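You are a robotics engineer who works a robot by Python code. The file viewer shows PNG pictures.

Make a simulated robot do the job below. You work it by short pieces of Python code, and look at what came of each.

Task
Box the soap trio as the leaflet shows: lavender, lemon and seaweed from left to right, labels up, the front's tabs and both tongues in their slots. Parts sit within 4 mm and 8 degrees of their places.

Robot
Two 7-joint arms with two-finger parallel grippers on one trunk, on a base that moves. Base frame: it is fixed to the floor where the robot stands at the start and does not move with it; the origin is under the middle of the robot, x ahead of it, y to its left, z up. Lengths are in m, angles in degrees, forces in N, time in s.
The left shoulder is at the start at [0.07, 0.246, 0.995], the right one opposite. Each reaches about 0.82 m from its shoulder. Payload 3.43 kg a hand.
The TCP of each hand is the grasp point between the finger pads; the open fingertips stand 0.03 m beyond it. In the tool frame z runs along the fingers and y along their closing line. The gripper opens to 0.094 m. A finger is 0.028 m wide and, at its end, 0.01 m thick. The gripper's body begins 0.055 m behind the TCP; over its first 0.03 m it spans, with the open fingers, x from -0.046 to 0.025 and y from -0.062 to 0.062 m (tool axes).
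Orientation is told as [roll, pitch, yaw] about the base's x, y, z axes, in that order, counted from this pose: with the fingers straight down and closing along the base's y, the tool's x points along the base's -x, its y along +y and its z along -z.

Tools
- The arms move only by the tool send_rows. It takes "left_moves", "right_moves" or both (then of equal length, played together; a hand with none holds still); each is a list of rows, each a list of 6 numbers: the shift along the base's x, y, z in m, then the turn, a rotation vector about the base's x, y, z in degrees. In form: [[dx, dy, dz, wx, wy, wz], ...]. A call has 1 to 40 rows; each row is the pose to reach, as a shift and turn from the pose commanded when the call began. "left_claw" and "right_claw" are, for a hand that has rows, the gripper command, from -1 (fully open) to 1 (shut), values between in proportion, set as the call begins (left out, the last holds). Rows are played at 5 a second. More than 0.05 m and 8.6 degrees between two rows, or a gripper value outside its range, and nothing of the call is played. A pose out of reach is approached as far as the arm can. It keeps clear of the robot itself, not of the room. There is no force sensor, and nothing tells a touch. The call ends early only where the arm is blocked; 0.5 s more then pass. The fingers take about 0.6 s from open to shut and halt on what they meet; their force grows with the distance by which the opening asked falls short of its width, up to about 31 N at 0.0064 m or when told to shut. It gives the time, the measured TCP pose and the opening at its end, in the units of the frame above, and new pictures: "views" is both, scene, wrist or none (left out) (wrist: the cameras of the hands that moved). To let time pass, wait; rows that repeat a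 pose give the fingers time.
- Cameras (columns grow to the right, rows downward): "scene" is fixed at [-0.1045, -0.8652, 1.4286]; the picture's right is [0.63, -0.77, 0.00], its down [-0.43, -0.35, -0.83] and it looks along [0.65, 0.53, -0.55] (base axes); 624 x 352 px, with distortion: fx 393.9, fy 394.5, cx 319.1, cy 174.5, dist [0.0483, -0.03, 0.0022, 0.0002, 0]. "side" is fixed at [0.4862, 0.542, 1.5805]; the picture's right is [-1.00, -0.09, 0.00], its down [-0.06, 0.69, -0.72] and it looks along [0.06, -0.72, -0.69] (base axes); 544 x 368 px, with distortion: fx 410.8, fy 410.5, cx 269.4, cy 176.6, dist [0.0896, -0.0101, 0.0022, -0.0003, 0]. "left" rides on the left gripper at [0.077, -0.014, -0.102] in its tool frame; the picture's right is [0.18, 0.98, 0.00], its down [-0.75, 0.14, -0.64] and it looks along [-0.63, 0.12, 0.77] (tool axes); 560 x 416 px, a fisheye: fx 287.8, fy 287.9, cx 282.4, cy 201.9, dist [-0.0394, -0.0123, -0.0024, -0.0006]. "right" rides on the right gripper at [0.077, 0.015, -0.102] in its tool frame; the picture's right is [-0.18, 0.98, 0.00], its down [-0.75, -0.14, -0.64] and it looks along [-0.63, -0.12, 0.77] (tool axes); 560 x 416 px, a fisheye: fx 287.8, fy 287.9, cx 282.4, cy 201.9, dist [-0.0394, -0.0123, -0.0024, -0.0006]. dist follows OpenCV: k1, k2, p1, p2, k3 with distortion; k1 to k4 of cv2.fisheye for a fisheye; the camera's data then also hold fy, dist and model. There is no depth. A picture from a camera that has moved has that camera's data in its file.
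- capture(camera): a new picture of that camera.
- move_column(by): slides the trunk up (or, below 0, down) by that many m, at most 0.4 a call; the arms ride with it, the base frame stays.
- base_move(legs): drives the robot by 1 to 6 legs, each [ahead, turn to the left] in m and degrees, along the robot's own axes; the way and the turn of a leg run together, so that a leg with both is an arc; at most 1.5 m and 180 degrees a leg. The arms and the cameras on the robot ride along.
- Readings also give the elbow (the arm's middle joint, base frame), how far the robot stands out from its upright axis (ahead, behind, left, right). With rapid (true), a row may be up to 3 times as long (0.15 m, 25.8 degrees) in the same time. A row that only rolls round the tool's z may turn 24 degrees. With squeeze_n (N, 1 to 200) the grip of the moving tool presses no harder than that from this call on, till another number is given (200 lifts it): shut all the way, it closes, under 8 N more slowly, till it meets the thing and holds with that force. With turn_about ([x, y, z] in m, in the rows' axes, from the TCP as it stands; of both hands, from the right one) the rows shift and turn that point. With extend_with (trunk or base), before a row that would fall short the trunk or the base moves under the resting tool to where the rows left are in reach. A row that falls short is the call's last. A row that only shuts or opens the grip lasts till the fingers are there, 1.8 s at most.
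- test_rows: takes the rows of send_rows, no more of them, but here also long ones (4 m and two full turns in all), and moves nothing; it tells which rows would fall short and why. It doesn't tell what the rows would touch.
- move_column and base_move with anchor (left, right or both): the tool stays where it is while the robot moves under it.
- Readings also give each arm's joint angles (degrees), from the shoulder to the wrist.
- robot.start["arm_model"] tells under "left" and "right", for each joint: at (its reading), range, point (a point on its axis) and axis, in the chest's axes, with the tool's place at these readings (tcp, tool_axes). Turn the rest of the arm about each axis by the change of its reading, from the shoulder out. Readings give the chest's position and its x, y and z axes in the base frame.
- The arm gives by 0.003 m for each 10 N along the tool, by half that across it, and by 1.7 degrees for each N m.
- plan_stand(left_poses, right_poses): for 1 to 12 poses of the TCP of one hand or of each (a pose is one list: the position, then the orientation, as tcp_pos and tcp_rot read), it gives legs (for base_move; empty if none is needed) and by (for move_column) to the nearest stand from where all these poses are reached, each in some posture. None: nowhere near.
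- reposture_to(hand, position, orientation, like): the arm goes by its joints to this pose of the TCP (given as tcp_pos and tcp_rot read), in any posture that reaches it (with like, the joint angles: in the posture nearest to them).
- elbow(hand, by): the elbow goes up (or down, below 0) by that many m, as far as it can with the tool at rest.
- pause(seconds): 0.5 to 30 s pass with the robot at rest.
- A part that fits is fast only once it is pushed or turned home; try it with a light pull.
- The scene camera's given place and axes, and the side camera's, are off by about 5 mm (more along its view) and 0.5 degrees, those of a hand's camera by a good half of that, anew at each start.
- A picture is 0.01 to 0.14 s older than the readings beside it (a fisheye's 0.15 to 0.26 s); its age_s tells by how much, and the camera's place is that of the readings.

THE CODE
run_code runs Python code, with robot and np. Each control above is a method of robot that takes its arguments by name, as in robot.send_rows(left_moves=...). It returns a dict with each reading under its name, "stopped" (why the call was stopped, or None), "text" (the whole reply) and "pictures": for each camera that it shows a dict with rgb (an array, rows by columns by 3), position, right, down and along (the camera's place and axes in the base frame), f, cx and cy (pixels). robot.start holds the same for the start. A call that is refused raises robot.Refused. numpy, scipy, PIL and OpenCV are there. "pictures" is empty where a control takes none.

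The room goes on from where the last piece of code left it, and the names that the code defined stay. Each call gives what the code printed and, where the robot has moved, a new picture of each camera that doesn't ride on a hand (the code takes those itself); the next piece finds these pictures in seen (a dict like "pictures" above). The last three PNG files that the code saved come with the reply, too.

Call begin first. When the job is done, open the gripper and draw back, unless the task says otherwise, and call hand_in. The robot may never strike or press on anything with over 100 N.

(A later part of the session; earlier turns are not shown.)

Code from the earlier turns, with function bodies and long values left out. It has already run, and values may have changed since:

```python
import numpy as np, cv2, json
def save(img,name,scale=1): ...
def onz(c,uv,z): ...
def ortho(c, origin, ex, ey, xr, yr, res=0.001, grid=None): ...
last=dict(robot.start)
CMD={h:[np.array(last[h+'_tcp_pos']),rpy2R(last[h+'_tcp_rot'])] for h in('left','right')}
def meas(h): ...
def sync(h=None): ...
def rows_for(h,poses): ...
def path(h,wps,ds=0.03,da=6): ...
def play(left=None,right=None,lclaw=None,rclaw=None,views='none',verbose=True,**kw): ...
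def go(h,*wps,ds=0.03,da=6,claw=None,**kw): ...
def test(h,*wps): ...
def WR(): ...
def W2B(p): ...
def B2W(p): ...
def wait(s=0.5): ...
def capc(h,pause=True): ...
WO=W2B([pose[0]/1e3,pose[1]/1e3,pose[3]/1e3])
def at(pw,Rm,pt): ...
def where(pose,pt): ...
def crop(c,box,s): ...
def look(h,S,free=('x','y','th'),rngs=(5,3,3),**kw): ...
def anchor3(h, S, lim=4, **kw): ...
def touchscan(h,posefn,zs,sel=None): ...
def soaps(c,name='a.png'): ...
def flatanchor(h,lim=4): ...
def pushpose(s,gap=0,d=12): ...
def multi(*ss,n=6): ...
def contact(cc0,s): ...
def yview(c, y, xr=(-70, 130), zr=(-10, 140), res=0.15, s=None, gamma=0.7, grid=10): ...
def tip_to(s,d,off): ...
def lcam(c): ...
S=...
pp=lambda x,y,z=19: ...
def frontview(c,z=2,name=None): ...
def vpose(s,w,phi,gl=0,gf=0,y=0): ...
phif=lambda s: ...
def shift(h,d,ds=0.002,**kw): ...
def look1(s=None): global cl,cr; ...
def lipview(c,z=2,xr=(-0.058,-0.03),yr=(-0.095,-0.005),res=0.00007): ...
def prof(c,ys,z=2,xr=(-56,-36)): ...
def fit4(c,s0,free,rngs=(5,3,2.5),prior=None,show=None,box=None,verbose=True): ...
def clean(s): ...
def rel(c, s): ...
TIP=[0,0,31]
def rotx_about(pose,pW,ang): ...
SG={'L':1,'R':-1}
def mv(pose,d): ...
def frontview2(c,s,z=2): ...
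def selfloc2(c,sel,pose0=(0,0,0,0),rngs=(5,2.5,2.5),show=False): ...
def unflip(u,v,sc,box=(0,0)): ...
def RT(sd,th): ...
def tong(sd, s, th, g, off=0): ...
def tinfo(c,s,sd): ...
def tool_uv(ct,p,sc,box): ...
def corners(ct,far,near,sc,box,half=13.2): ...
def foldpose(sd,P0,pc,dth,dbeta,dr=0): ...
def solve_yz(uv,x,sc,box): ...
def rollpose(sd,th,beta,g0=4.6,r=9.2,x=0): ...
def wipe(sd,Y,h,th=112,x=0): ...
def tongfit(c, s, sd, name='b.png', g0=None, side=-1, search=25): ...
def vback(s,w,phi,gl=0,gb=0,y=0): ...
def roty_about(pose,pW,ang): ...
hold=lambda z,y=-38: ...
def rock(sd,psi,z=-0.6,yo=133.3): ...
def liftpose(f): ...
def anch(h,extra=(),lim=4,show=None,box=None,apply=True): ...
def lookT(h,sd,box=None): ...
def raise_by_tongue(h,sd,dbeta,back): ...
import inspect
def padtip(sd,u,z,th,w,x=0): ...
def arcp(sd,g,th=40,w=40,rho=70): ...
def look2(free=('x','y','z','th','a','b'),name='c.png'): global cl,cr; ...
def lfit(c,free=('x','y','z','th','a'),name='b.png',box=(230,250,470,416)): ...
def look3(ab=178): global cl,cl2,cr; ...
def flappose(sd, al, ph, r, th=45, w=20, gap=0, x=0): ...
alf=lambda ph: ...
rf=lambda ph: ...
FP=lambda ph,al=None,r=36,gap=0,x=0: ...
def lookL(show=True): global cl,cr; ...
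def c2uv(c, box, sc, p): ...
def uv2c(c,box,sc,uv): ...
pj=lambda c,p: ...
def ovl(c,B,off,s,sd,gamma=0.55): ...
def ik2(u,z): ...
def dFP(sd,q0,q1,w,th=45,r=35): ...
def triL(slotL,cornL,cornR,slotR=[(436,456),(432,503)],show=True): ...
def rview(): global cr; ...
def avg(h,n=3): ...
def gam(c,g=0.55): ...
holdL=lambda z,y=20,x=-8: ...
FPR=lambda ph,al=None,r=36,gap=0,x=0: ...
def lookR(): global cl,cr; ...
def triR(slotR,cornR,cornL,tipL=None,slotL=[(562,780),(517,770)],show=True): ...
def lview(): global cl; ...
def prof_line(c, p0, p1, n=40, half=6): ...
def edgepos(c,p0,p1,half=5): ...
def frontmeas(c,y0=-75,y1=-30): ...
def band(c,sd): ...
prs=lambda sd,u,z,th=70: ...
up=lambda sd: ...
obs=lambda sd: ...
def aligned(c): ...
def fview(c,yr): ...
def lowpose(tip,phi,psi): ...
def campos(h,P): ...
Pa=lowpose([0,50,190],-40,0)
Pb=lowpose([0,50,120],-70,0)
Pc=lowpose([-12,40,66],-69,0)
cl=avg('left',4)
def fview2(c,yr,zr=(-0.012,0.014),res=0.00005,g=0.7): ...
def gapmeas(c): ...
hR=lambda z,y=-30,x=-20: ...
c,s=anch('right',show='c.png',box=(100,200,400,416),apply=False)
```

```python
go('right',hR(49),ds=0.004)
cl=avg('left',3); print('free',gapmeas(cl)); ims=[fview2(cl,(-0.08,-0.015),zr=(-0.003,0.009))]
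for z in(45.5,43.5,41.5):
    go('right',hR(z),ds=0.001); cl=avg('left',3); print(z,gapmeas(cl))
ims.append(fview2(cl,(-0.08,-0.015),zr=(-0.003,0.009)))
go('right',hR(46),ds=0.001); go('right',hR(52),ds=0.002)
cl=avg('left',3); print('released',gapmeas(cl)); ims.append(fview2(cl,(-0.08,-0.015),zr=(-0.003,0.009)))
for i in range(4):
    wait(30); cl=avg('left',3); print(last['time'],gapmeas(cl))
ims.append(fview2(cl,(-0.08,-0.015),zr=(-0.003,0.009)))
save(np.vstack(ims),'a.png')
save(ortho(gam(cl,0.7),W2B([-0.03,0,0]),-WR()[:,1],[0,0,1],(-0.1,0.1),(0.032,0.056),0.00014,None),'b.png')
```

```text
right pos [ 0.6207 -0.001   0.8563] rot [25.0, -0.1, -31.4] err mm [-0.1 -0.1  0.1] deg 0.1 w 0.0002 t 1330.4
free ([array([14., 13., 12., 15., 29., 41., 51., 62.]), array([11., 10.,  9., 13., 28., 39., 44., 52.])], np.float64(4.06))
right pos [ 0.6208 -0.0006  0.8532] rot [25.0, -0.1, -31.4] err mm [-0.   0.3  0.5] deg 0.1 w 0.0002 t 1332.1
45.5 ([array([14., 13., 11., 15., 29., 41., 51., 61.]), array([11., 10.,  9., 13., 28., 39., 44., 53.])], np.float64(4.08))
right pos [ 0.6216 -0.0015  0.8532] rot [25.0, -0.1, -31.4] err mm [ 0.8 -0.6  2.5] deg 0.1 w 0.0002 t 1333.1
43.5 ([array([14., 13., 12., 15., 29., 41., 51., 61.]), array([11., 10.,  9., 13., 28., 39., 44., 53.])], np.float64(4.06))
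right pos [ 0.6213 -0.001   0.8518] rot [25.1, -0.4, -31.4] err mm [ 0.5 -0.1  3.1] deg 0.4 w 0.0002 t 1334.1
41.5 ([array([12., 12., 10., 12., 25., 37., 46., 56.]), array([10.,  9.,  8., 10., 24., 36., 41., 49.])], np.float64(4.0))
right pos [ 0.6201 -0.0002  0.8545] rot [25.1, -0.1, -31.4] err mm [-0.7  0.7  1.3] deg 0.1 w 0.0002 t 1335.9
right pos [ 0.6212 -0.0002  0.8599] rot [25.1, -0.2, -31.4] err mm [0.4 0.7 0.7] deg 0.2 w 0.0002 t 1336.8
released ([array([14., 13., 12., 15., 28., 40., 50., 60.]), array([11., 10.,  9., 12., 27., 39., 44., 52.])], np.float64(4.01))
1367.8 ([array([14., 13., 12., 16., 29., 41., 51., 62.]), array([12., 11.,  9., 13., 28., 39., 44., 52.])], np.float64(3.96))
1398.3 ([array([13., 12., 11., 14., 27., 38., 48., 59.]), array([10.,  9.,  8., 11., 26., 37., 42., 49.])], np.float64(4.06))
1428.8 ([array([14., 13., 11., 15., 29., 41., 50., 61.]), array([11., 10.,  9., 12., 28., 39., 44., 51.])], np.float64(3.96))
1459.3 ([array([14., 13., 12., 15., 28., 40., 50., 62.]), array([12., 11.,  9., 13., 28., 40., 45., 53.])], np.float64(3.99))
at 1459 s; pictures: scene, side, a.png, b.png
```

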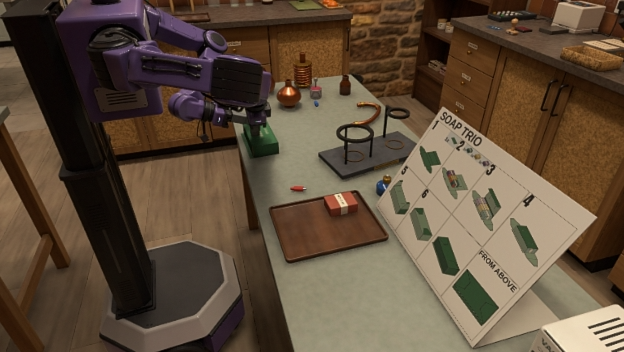

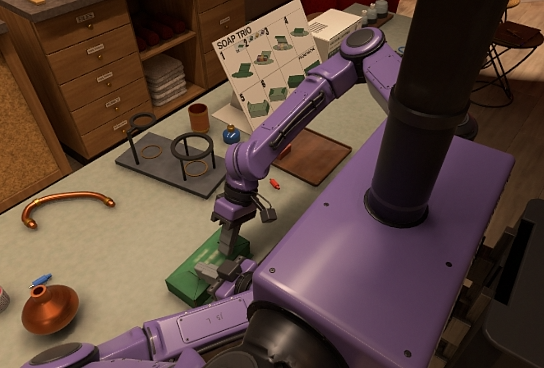

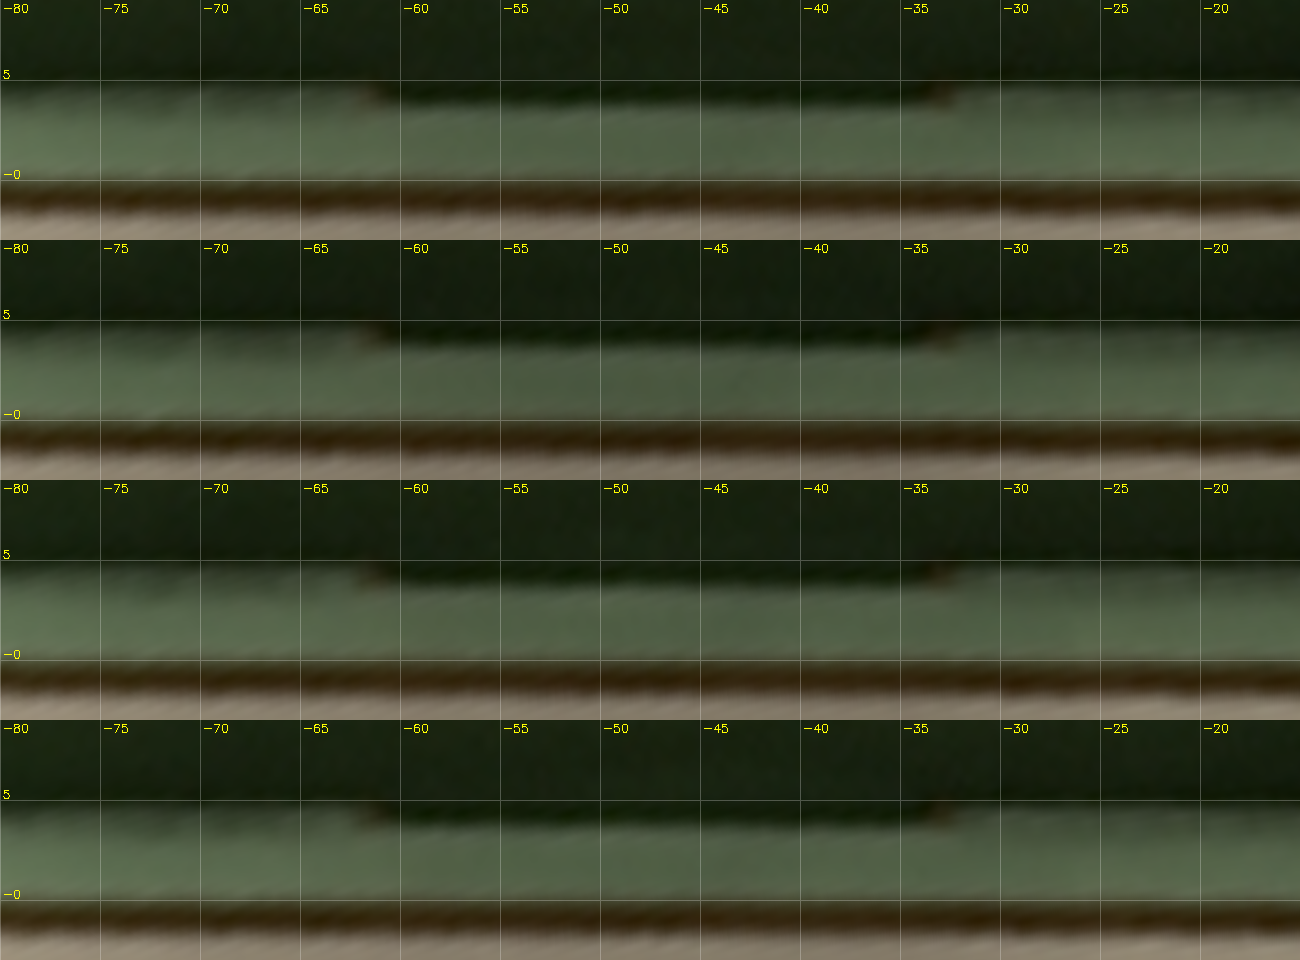

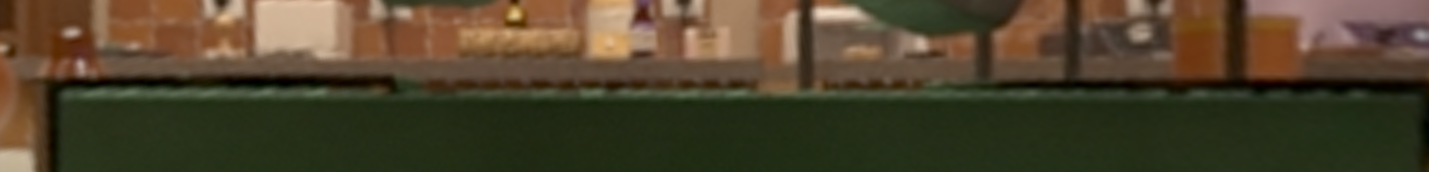

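```python
go('right',hR(70),prs('R',60,85),ds=0.01)
pl=[mv(CMD['left'],[0,0,60]),lowpose([0,70,140],-35,0),prs('L',70,110)]
test('left',*pl)
go('left',*pl,ds=0.02,da=6)
play(left=path('left',[prs('L',47,62)],0.012),right=path('right',[prs('R',47,62)],0.012))
c,s=anch('left',show='a.png',box=(160,200,460,416),apply=False)
c2,s2=anch('right',show='b.png',box=(100,200,400,416),apply=False)
```

```text
right pos [ 0.6238 -0.0341  0.8951] rot [20.3, 0.1, -31.4] err mm [0.2 0.7 1.9] deg 0.3 w 0.0002 t 1460.9
left hand would fall short: row 1 (row 1: the arm would meet the robot's body; short by 0.009 m and 0.0 degrees; another posture of the arm reaches the last pose; with extend_with the robot looks for a place from which the rows are in reach)
left pos [0.6459 0.0807 0.9086] rot [0.5, -69.1, -31.6] err mm [-56.4 -13.6  -9.6] deg 71.7 w 0.0 t 1461.9
left pos [0.6343 0.0606 0.8597] rot [0.3, -69.2, -31.4] err mm [-56.1 -14.  -10.5] deg 71.8 w 0.0 t 1463.4
right pos [ 0.6298 -0.0225  0.8718] rot [20.2, 0.1, -31.4] err mm [-0.5  1.2  1.6] deg 0.2 w 0.0002 t 1463.4
{'x': (2.9, 0.1), 'y': (-1.7, 0.1), 'z': (2.7, 0.0), 'th': (1.5, 0.2)} n 130 med 0.67
anchor shift [-42.49 -37.96 -12.56] read-cmd [-40.7 -41.1 -10.5]
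{'x': (-0.5, 0.1), 'y': (-1.2, 0.1), 'z': (0.4, 0.1), 'th': (0.1, 0.1)} n 130 med 0.31
anchor shift [-0.69  1.38 -0.86] read-cmd [-1.   0.8  1.6]
at 1464 s; pictures: scene, side, a.png, b.png
```

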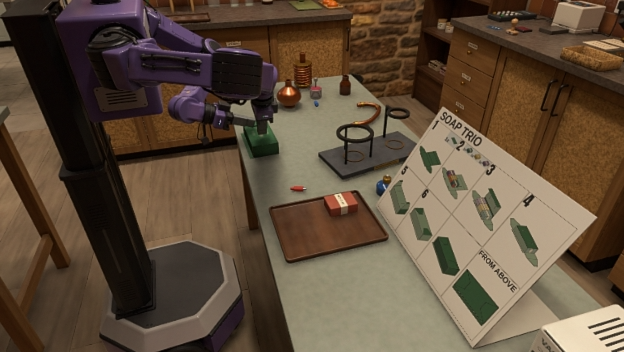

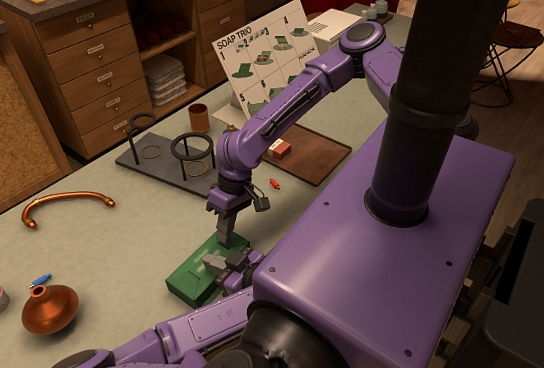

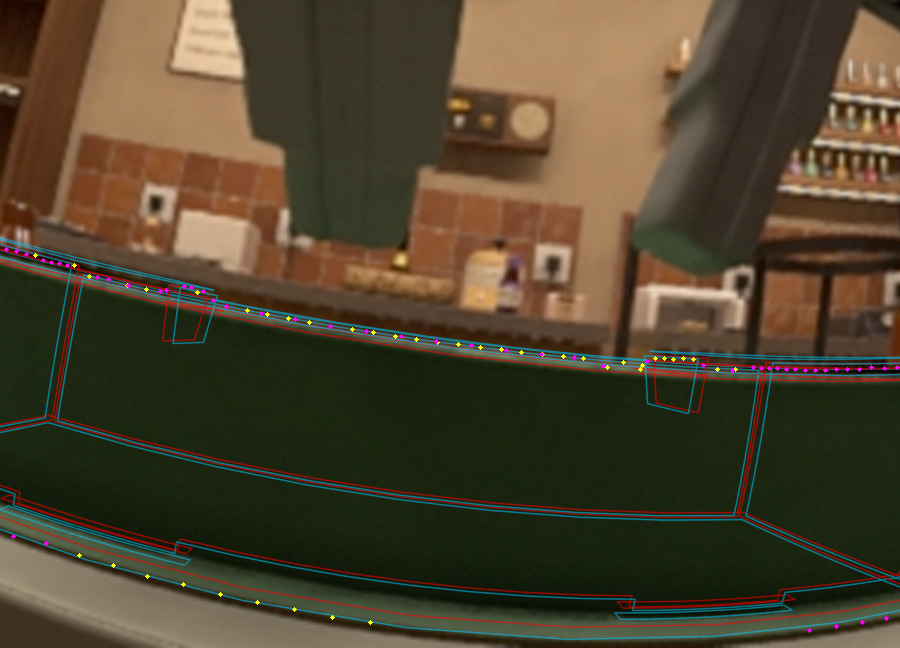

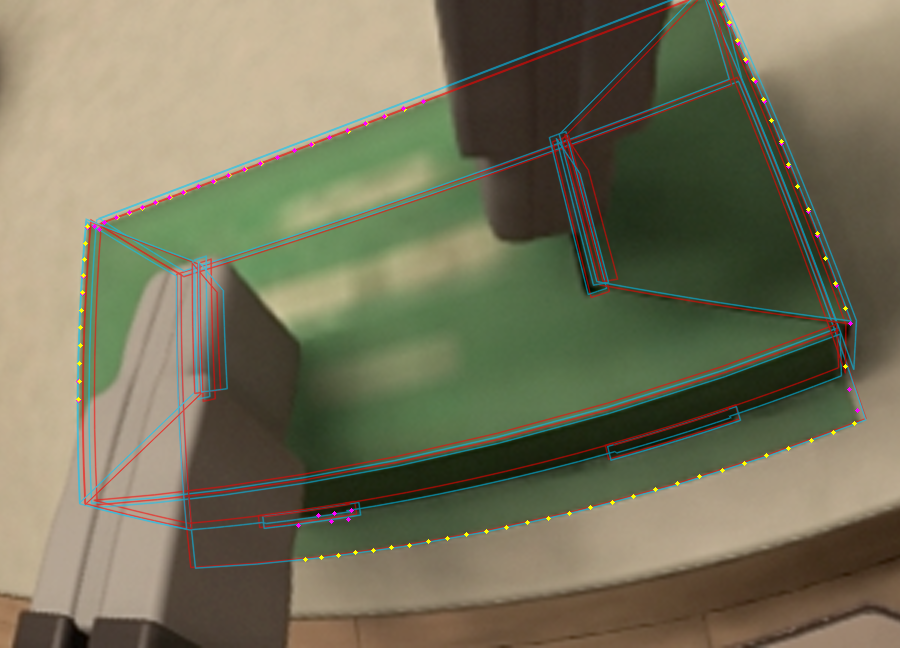

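```python
sync('left'); print(where(CMD['left'],TIP).round(0))
def sgo(h,*wps,ds=0.015,da=6,**kw):
    pp_=path(h,wps,ds,da); assert len(pp_)<=40,len(pp_)
    r=robot.test_rows(**{h+'_moves':rows_for(h,pp_)})
    if 'every row' not in r['text']: raise Exception(r['text'])
    r=play(**{h:pp_},**kw); p,Rm=meas(h)
    if np.linalg.norm(p-CMD[h][0])>0.007: sync(h); raise Exception('fell short')
sgo('right',prs('R',95,80))
sgo('left',lowpose([-5,50,78],-69,0),lowpose([5,55,105],-66,0),lowpose([10,60,140],-40,0),lowpose([5,65,140],-15,0),prs('L',70,115))
```

```text
[-12.  17.  70.]
right pos [ 0.6054 -0.0642  0.8894] rot [20.3, 0.0, -31.3] err mm [0.1 0.5 1.2] deg 0.3 w 0.0002 t 1465.7
left pos [0.7027 0.0936 0.922 ] rot [-20.1, 0.1, -31.3] err mm [ 0.4 -0.7 -1.2] deg 0.2 w 0.0 t 1470.5
at 1470 s; pictures: scene, side
```

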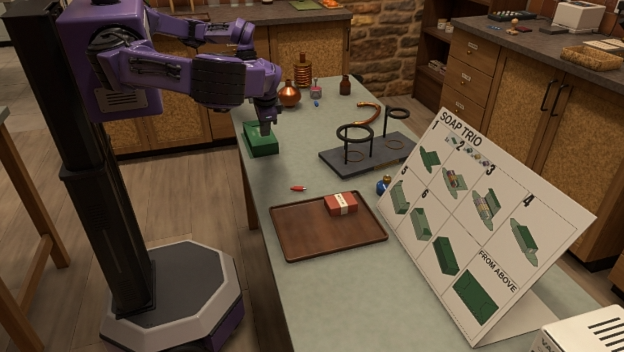

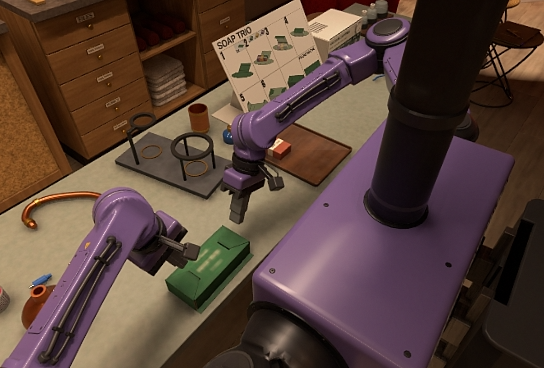

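```python
sgo('left',prs('L',47,62),ds=0.012); sgo('right',prs('R',47,62),ds=0.012)
c,s=anch('left',show='a.png',box=(160,200,460,416),apply=False)
c2,s2=anch('right',show='b.png',box=(100,200,400,416),apply=False)
```

```text
left pos [0.6903 0.0739 0.873 ] rot [-20.0, 0.1, -31.3] err mm [-0.1 -0.7  2.8] deg 0.1 w 0.0 t 1472.0
right pos [ 0.6308 -0.0228  0.8717] rot [20.2, -0.1, -31.4] err mm [0.5 0.9 1.5] deg 0.2 w 0.0002 t 1473.6
{'x': (-0.3, 0.1), 'y': (0.3, 0.1), 'z': (2.1, 0.1), 'th': (0.1, 0.0)} n 131 med 0.26
anchor shift [ 0.18  0.13 -0.76] read-cmd [ 0.8 -0.6  2.5]
{'x': (0.6, 0.1), 'y': (-3.1, 0.1), 'z': (1.9, 0.1), 'th': (-0.0, 0.0)} n 144 med 0.26
anchor shift [-0.24  2.34 -0.87] read-cmd [0.  0.8 1.5]
at 1475 s; pictures: scene, side, a.png, b.png
```

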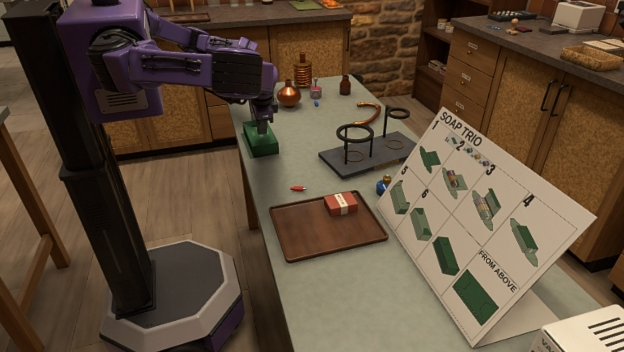

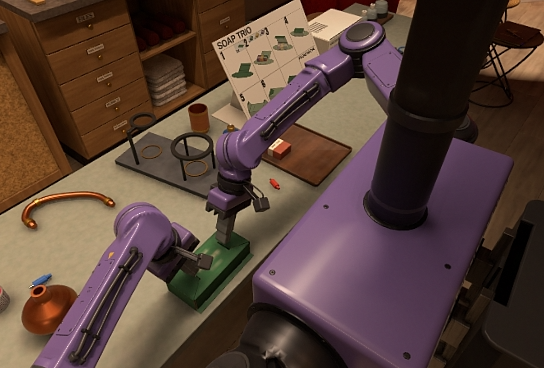

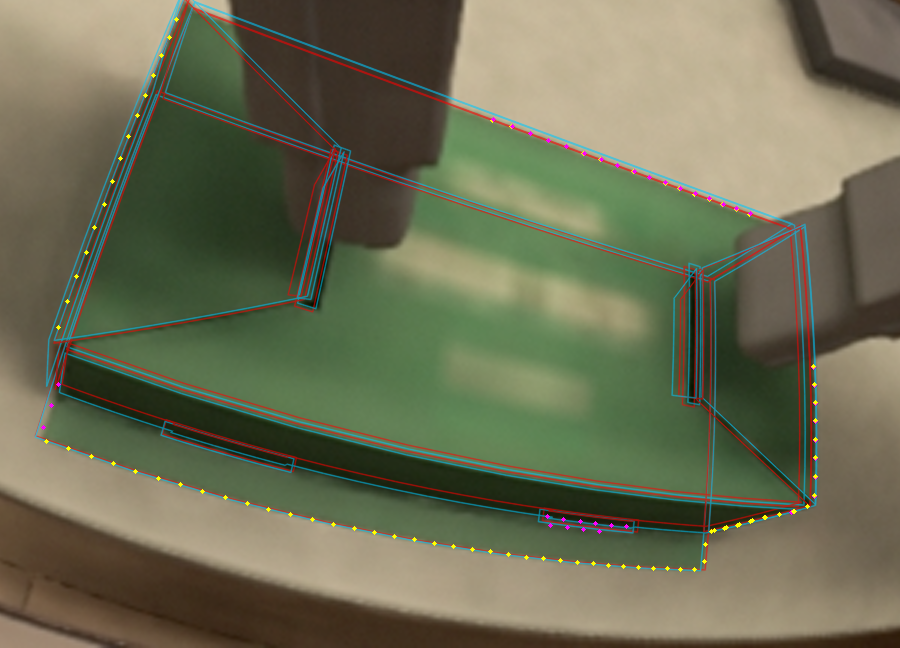

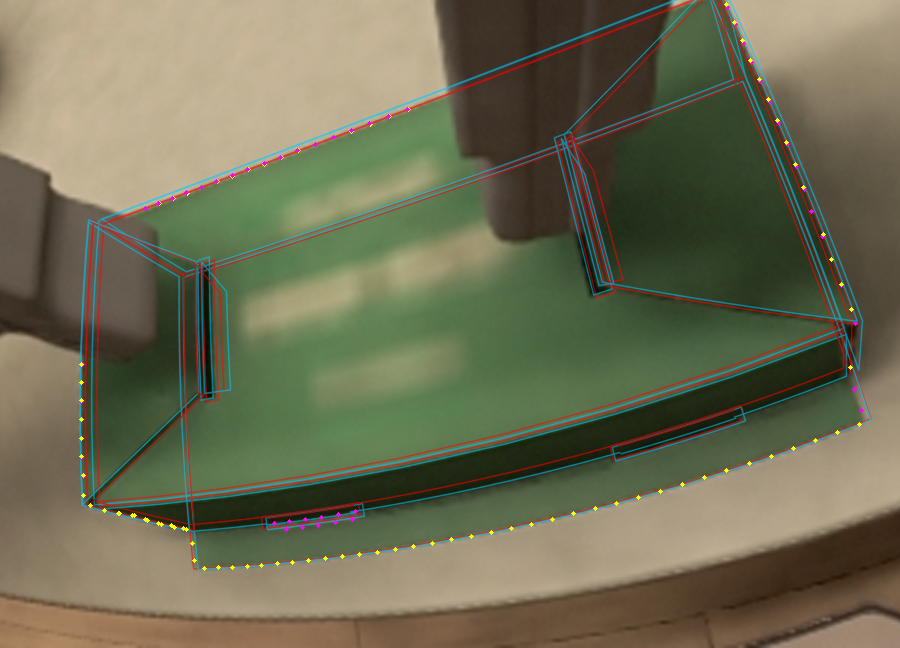

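```python
cl=avg('left',2); cr=avg('right',2); print('before R,L',band(cl,'R'),band(cr,'L'))
CMD['left'][0]=CMD['left'][0]+WR()@np.array([0.2,0.1,-0.4])/1e3
CMD['right'][0]=CMD['right'][0]+WR()@np.array([-0.2,2.0,-0.6])/1e3
def both(seq,ds):
    pl=path('left',[prs('L',u,z) for u,z in seq],ds); pr=path('right',[prs('R',u,z) for u,z in seq],ds)
    r=robot.test_rows(left_moves=rows_for('left',pl)[:40]); assert 'every row' in r['text'],r['text']
    r=robot.test_rows(right_moves=rows_for('right',pr)[:40]); assert 'every row' in r['text'],r['text']
    play(left=pl,right=pr)
both([(43.5,50)],0.004)
both([(44,46),(45,43),(45.5,41.8)],0.001)
wait(1)
both([(47,43.5),(48.5,45),(50.5,47),(52.5,50)],0.0008)
both([(55,56),(47,62)],0.004)
cl=avg('left',2); cr=avg('right',2); print('after R,L',band(cl,'R'),band(cr,'L'))
save(crop(gam(cl),(160,220,460,410),4),'a.png'); save(crop(gam(cr),(100,220,400,410),4),'b.png')
```

```text
before R,L 3.45 4.34
left pos [0.6891 0.0719 0.8602] rot [-20.0, 0.1, -31.3] err mm [0.6 0.3 2. ] deg 0.1 w 0.0 t 1476.8
right pos [ 0.631  -0.0231  0.8589] rot [20.1, 0.0, -31.5] err mm [-1.2 -2.4  0.7] deg 0.1 w 0.0002 t 1476.8
left pos [0.6876 0.0717 0.8534] rot [-20.5, -0.5, -31.2] err mm [-2.  -1.6  3.4] deg 0.7 w 0.0 t 1479.2
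right pos [ 0.6305 -0.023   0.8543] rot [20.3, 0.0, -31.4] err mm [-0.6 -0.6  4.3] deg 0.3 w 0.0002 t 1479.2
left pos [0.6927 0.0794 0.8585] rot [-20.1, -0.1, -31.3] err mm [-0.5  0.1  0.3] deg 0.2 w 0.0 t 1483.5
right pos [ 0.6249 -0.0309  0.8606] rot [19.9, 0.1, -31.5] err mm [-2.6 -2.5  2.4] deg 0.2 w 0.0002 t 1483.5
left pos [0.6903 0.0747 0.8706] rot [-20.1, -0.1, -31.3] err mm [-0.1  0.1  0.4] deg 0.2 w 0.0 t 1484.8
right pos [ 0.629  -0.0251  0.8724] rot [19.9, 0.2, -31.4] err mm [-1.3 -1.4  2.2] deg 0.2 w 0.0002 t 1484.8
after R,L 3.1 3.2
at 1486 s; pictures: scene, side, a.png, b.png
```

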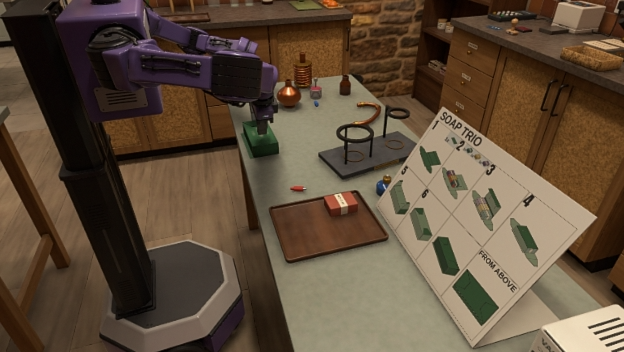

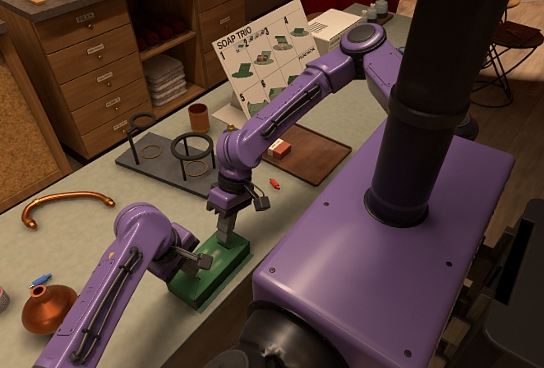

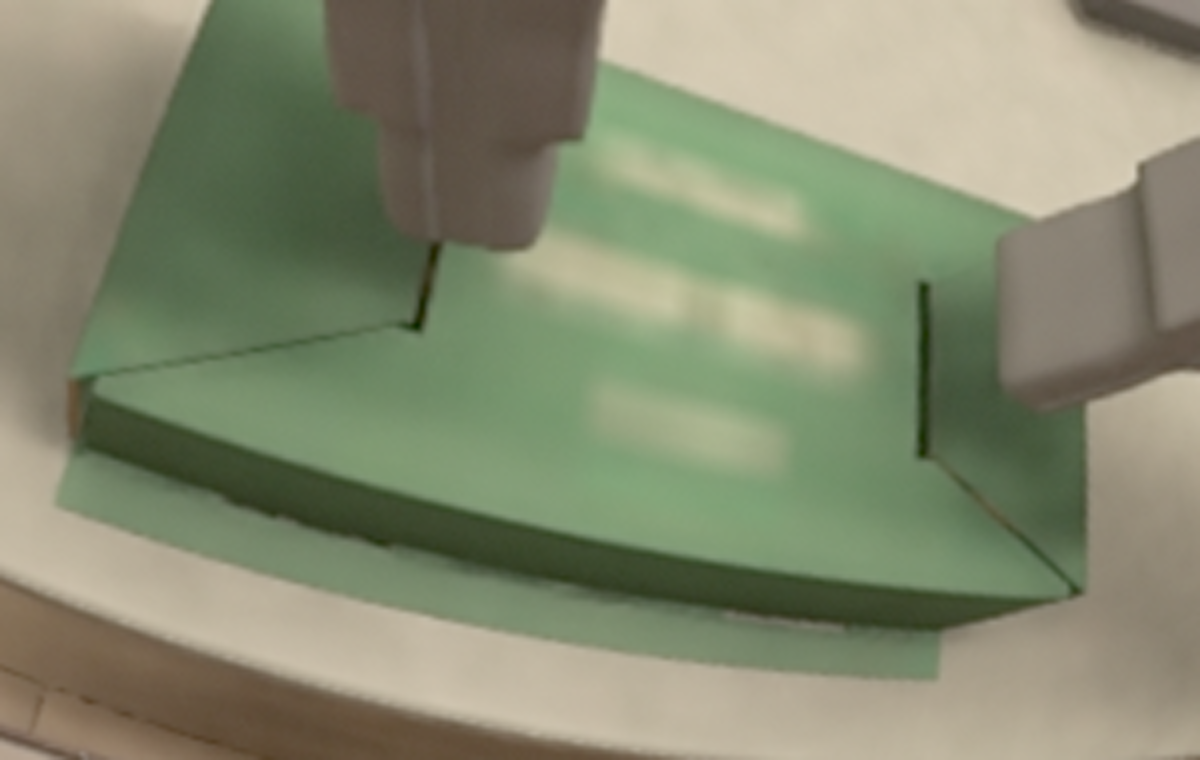

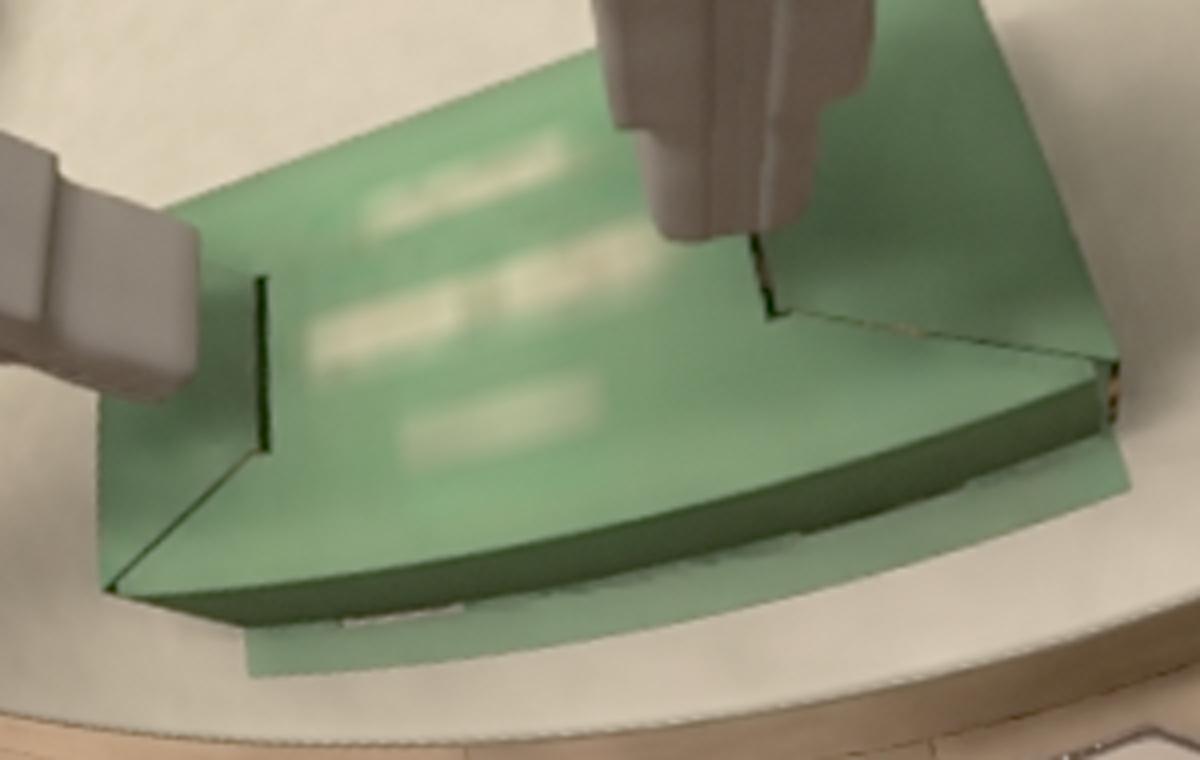

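```python
both([(60,110),(150,220)],0.02)
play(left=[tuple(CMD['left'])]*3,right=[tuple(CMD['right'])]*3,lclaw=-1,rclaw=-1)
wait(3)
sc=robot.capture(camera='scene')['pictures']['scene']['rgb']; sd_=robot.capture(camera='side')['pictures']['side']['rgb']
st=robot.start['pictures']
z=lambda im,k: cv2.resize(np.ascontiguousarray(im),None,fx=k,fy=k,interpolation=cv2.INTER_CUBIC)
save(np.vstack([z(st['scene']['rgb'][40:352,210:624],2),z(sc[40:352,210:624],2)]),'a.png')
save(np.vstack([z(st['side']['rgb'][0:368,0:460],2),z(sd_[0:368,0:460],2)]),'b.png')
cl=avg('left',2); save(crop(gam(cl,0.7),(200,200,440,400),4),'c.png')
```

```text
left pos [0.7439 0.1642 1.0269] rot [-20.2, -0.2, -31.4] err mm [-0.1  1.7 -1.3] deg 0.3 w 0.0 t 1488.5
right pos [ 0.5755 -0.1127  1.0308] rot [20.1, 0.0, -31.4] err mm [-1.2 -1.1  2.6] deg 0.1 w 0.0002 t 1488.5
left pos [0.7444 0.1638 1.0274] rot [-20.2, -0.1, -31.4] err mm [ 0.4  1.3 -0.8] deg 0.2 w 0.0936 t 1489.8
right pos [ 0.5754 -0.1115  1.03  ] rot [20.1, 0.1, -31.4] err mm [-1.3  0.1  1.8] deg 0.1 w 0.0942 t 1489.8
at 1493 s; pictures: scene, side, a.png, b.png, c.png
```

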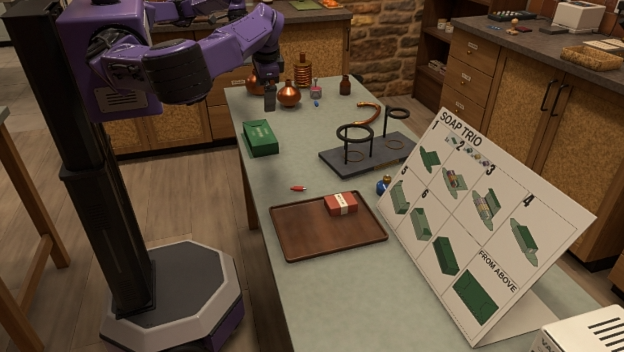

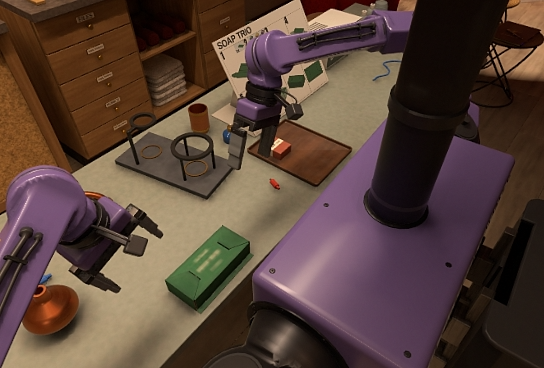

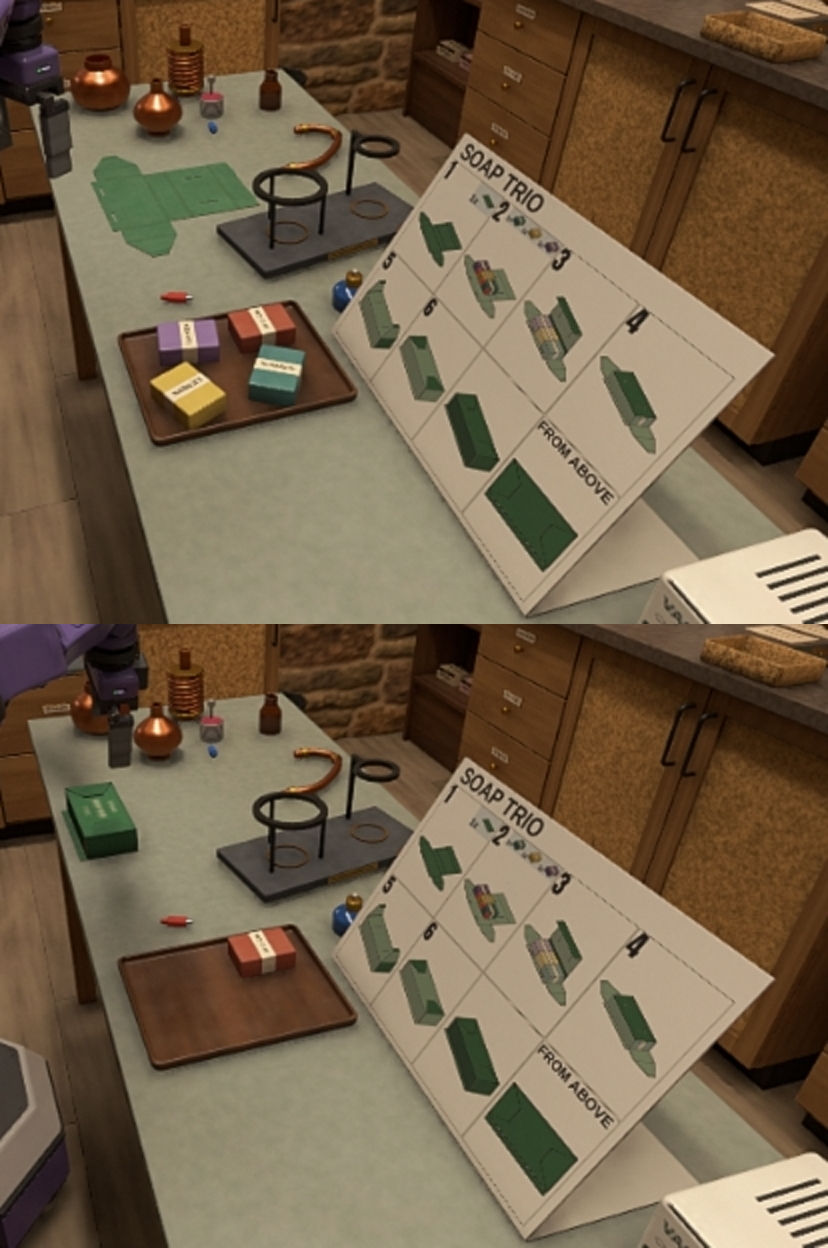

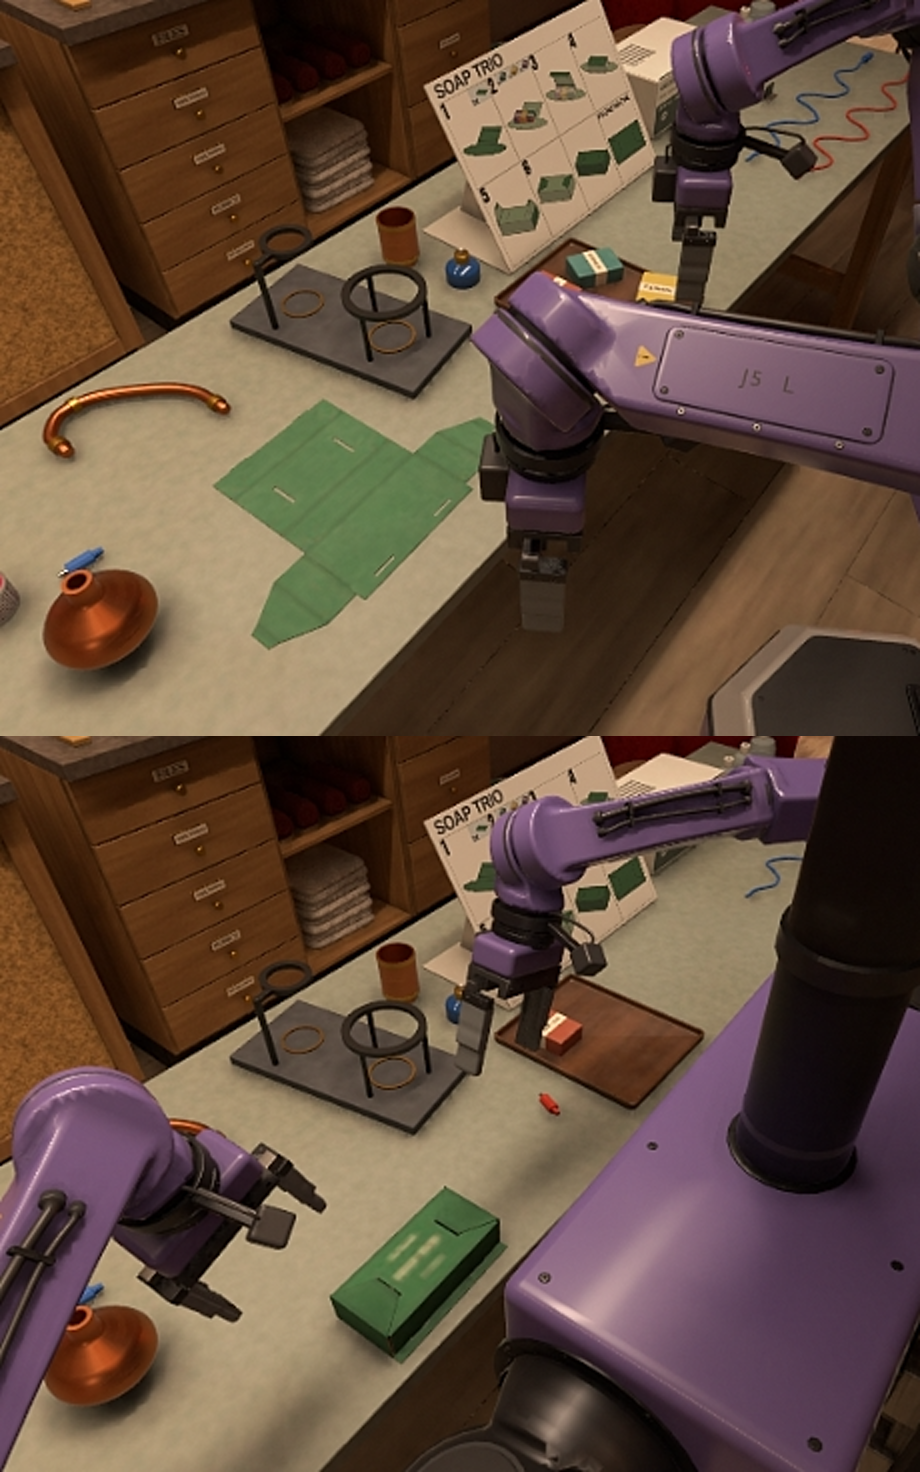

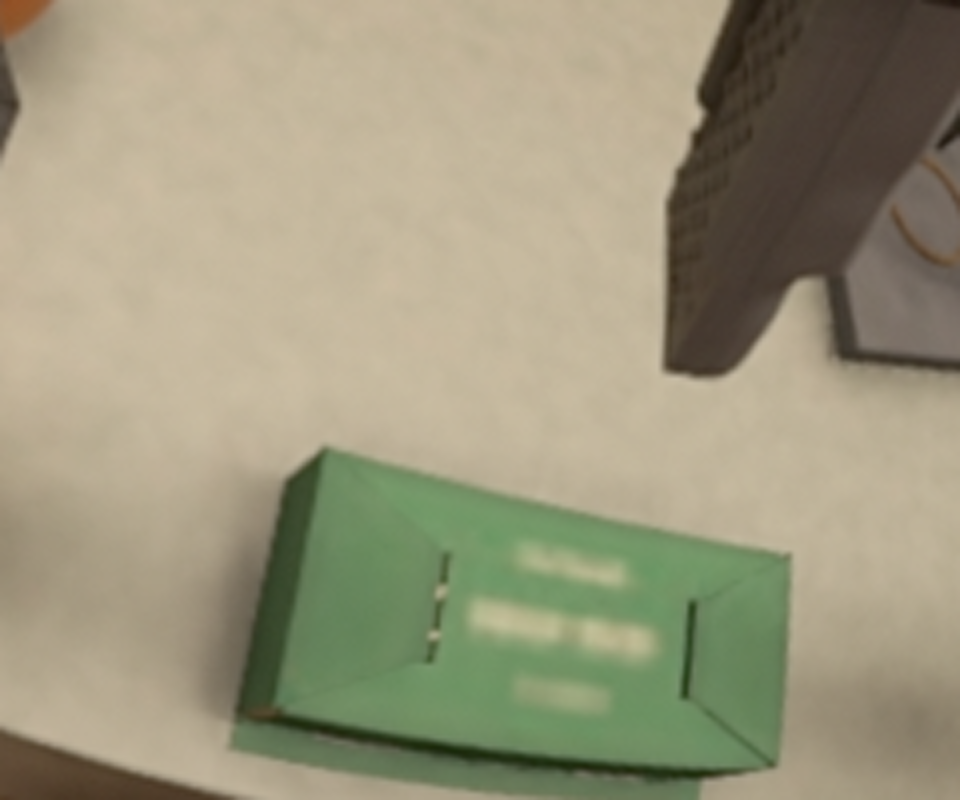

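```python
cs=robot.capture(camera='side')['pictures']['side']
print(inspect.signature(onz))
for nm,pp2 in(('start',[(366,599),(471,489)]),('now',[(402,626),(507,510)])):
    P=np.array([B2W(onz(cs,(np.array(p)+0.5)/2-0.5,WO[2]+0.002))*1e3 for p in pp2]); d=P[0]-P[1]
    print(nm,P.round(0).tolist(),'mid',P.mean(0).round(0),'ang %.1f'%np.degrees(np.arctan2(-d[0],d[1])))
```

```text
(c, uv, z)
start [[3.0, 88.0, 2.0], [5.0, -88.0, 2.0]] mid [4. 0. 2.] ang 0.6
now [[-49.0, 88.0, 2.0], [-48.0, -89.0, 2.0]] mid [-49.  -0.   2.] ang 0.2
at 1493 s; pictures: none, as the robot has not moved
```

```python
prx=lambda sd,x,u,z: at([x,SG[sd]*u,z],RT(sd,70),TIP)
def both2(seq,ds,**kw):
    pl=path('left',[prx('L',*q_) for q_ in seq],ds); pr=path('right',[prx('R',*q_) for q_ in seq],ds); assert max(len(pl),len(pr))<=40
    r=robot.test_rows(left_moves=rows_for('left',pl)); assert 'every row' in r['text'],r['text']
    r=robot.test_rows(right_moves=rows_for('right',pr)); assert 'every row' in r['text'],r['text']
    play(left=pl,right=pr,**kw)
    for h in('left','right'):
        if np.linalg.norm(meas(h)[0]-CMD[h][0])>0.009: sync(); raise Exception('fell short')
both2([(-5,80,110),(-5,70,60)],0.02,lclaw=1,rclaw=1)
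c,s=anch('left',show='a.png',box=(160,200,460,416),apply=False)
c2,s2=anch('right',show='b.png',box=(100,200,400,416),apply=False)
```

```text
left pos [0.6982 0.0983 0.8713] rot [-20.1, -0.2, -31.7] err mm [0.1 1.4 3.1] deg 0.4 w 0.0002 t 1496.0
right pos [ 0.6134 -0.0418  0.8693] rot [19.8, -0.1, -31.7] err mm [-0.7 -1.1  1.1] deg 0.4 w 0.0002 t 1496.0
{'x': (-1.2, 0.1), 'y': (-1.1, 0.1), 'z': (1.1, 0.1), 'th': (-0.0, 0.0)} n 159 med 0.47
anchor shift [0.56 1.22 1.29] read-cmd [-0.6  1.2  3.3]
{'x': (0.1, 0.1), 'y': (-0.2, 0.1), 'z': (-0.4, 0.1), 'th': (0.1, 0.0)} n 160 med 0.37
anchor shift [-0.59 -1.25  1.42] read-cmd [ 0.  -1.4  1.3]
at 1497 s; pictures: scene, side, a.png, b.png
```

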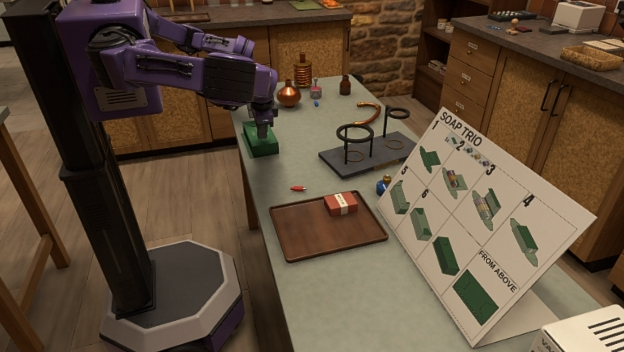

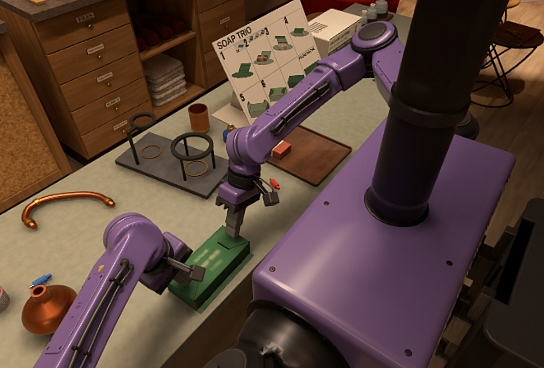

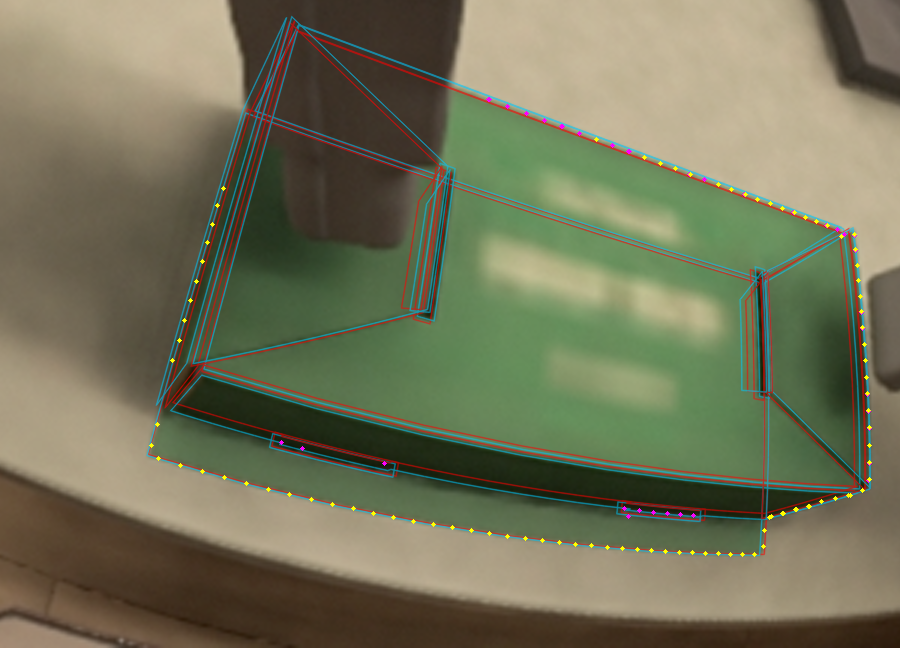

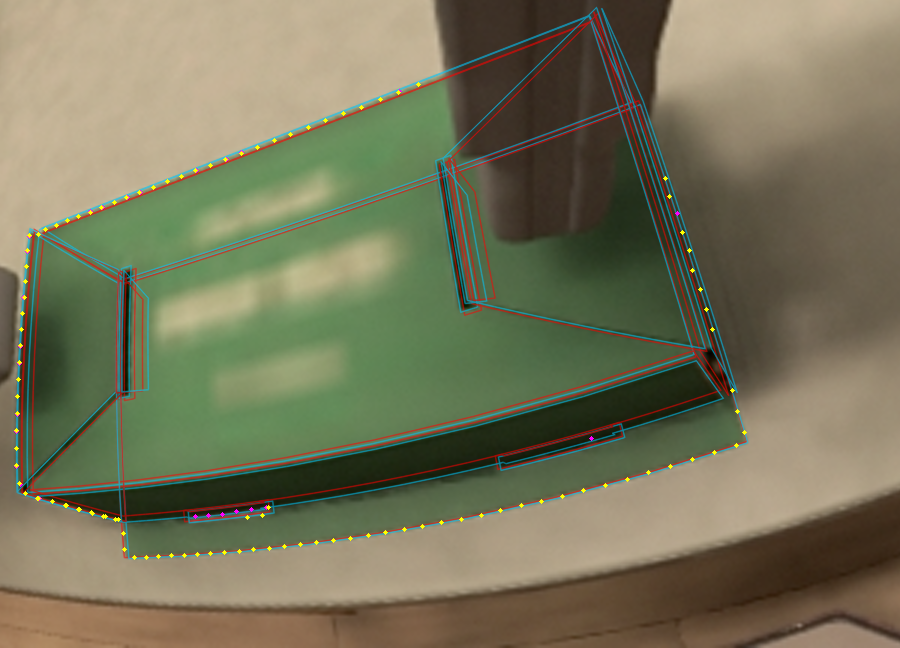

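```python
CMD['left'][0]=CMD['left'][0]+WR()@np.array([0.5,1.2,1.3])/1e3
CMD['right'][0]=CMD['right'][0]+WR()@np.array([-0.5,-1.2,1.3])/1e3
both2([(-5,68,49)],0.004)
both2([(-5,68.5,46),(-5,69,43.6)],0.001)
both2([(3,69.3,43.6)],0.001)
cl=capc('left'); cr=capc('right')
s=fit4(cl,dict(S,x=4),['x','y','z','th'],rngs=(12,8,5,3,2.5),show='a.png',box=(160,200,460,416))
s2=fit4(cr,dict(S,x=4),['x','y','z','th'],rngs=(12,8,5,3,2.5),show='b.png',box=(100,200,400,416))
```

```text
left pos [0.6966 0.0937 0.8561] rot [-20.1, -0.2, -31.7] err mm [-0.4 -1.5 -1.1] deg 0.4 w 0.0002 t 1498.1
right pos [ 0.6148 -0.0405  0.8561] rot [19.8, -0.2, -31.7] err mm [-0.3 -1.5 -1.1] deg 0.4 w 0.0002 t 1498.1
left pos [0.697  0.0939 0.8541] rot [-20.3, -0.4, -31.6] err mm [-0.6 -2.1  2.3] deg 0.5 w 0.0002 t 1499.7
right pos [ 0.6142 -0.04    0.8542] rot [20.0, -0.3, -31.6] err mm [-0.4 -0.1  2.4] deg 0.4 w 0.0002 t 1499.7
left pos [0.7018 0.0918 0.854 ] rot [-20.2, -0.2, -31.7] err mm [-2.7 -0.3  2.2] deg 0.4 w 0.0002 t 1501.8
right pos [ 0.62   -0.0429  0.8543] rot [20.2, -0.1, -31.7] err mm [-1.3  1.4  2.5] deg 0.4 w 0.0002 t 1501.8
{'x': (6.9, 0.1), 'y': (-0.5, 0.1), 'z': (0.8, 0.1), 'th': (0.2, 0.0)} n 145 med 0.34
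{'x': (5.6, 0.1), 'y': (-0.5, 0.1), 'z': (-0.7, 0.1), 'th': (0.3, 0.0)} n 146 med 0.27
at 1503 s; pictures: scene, side, a.png, b.png
```

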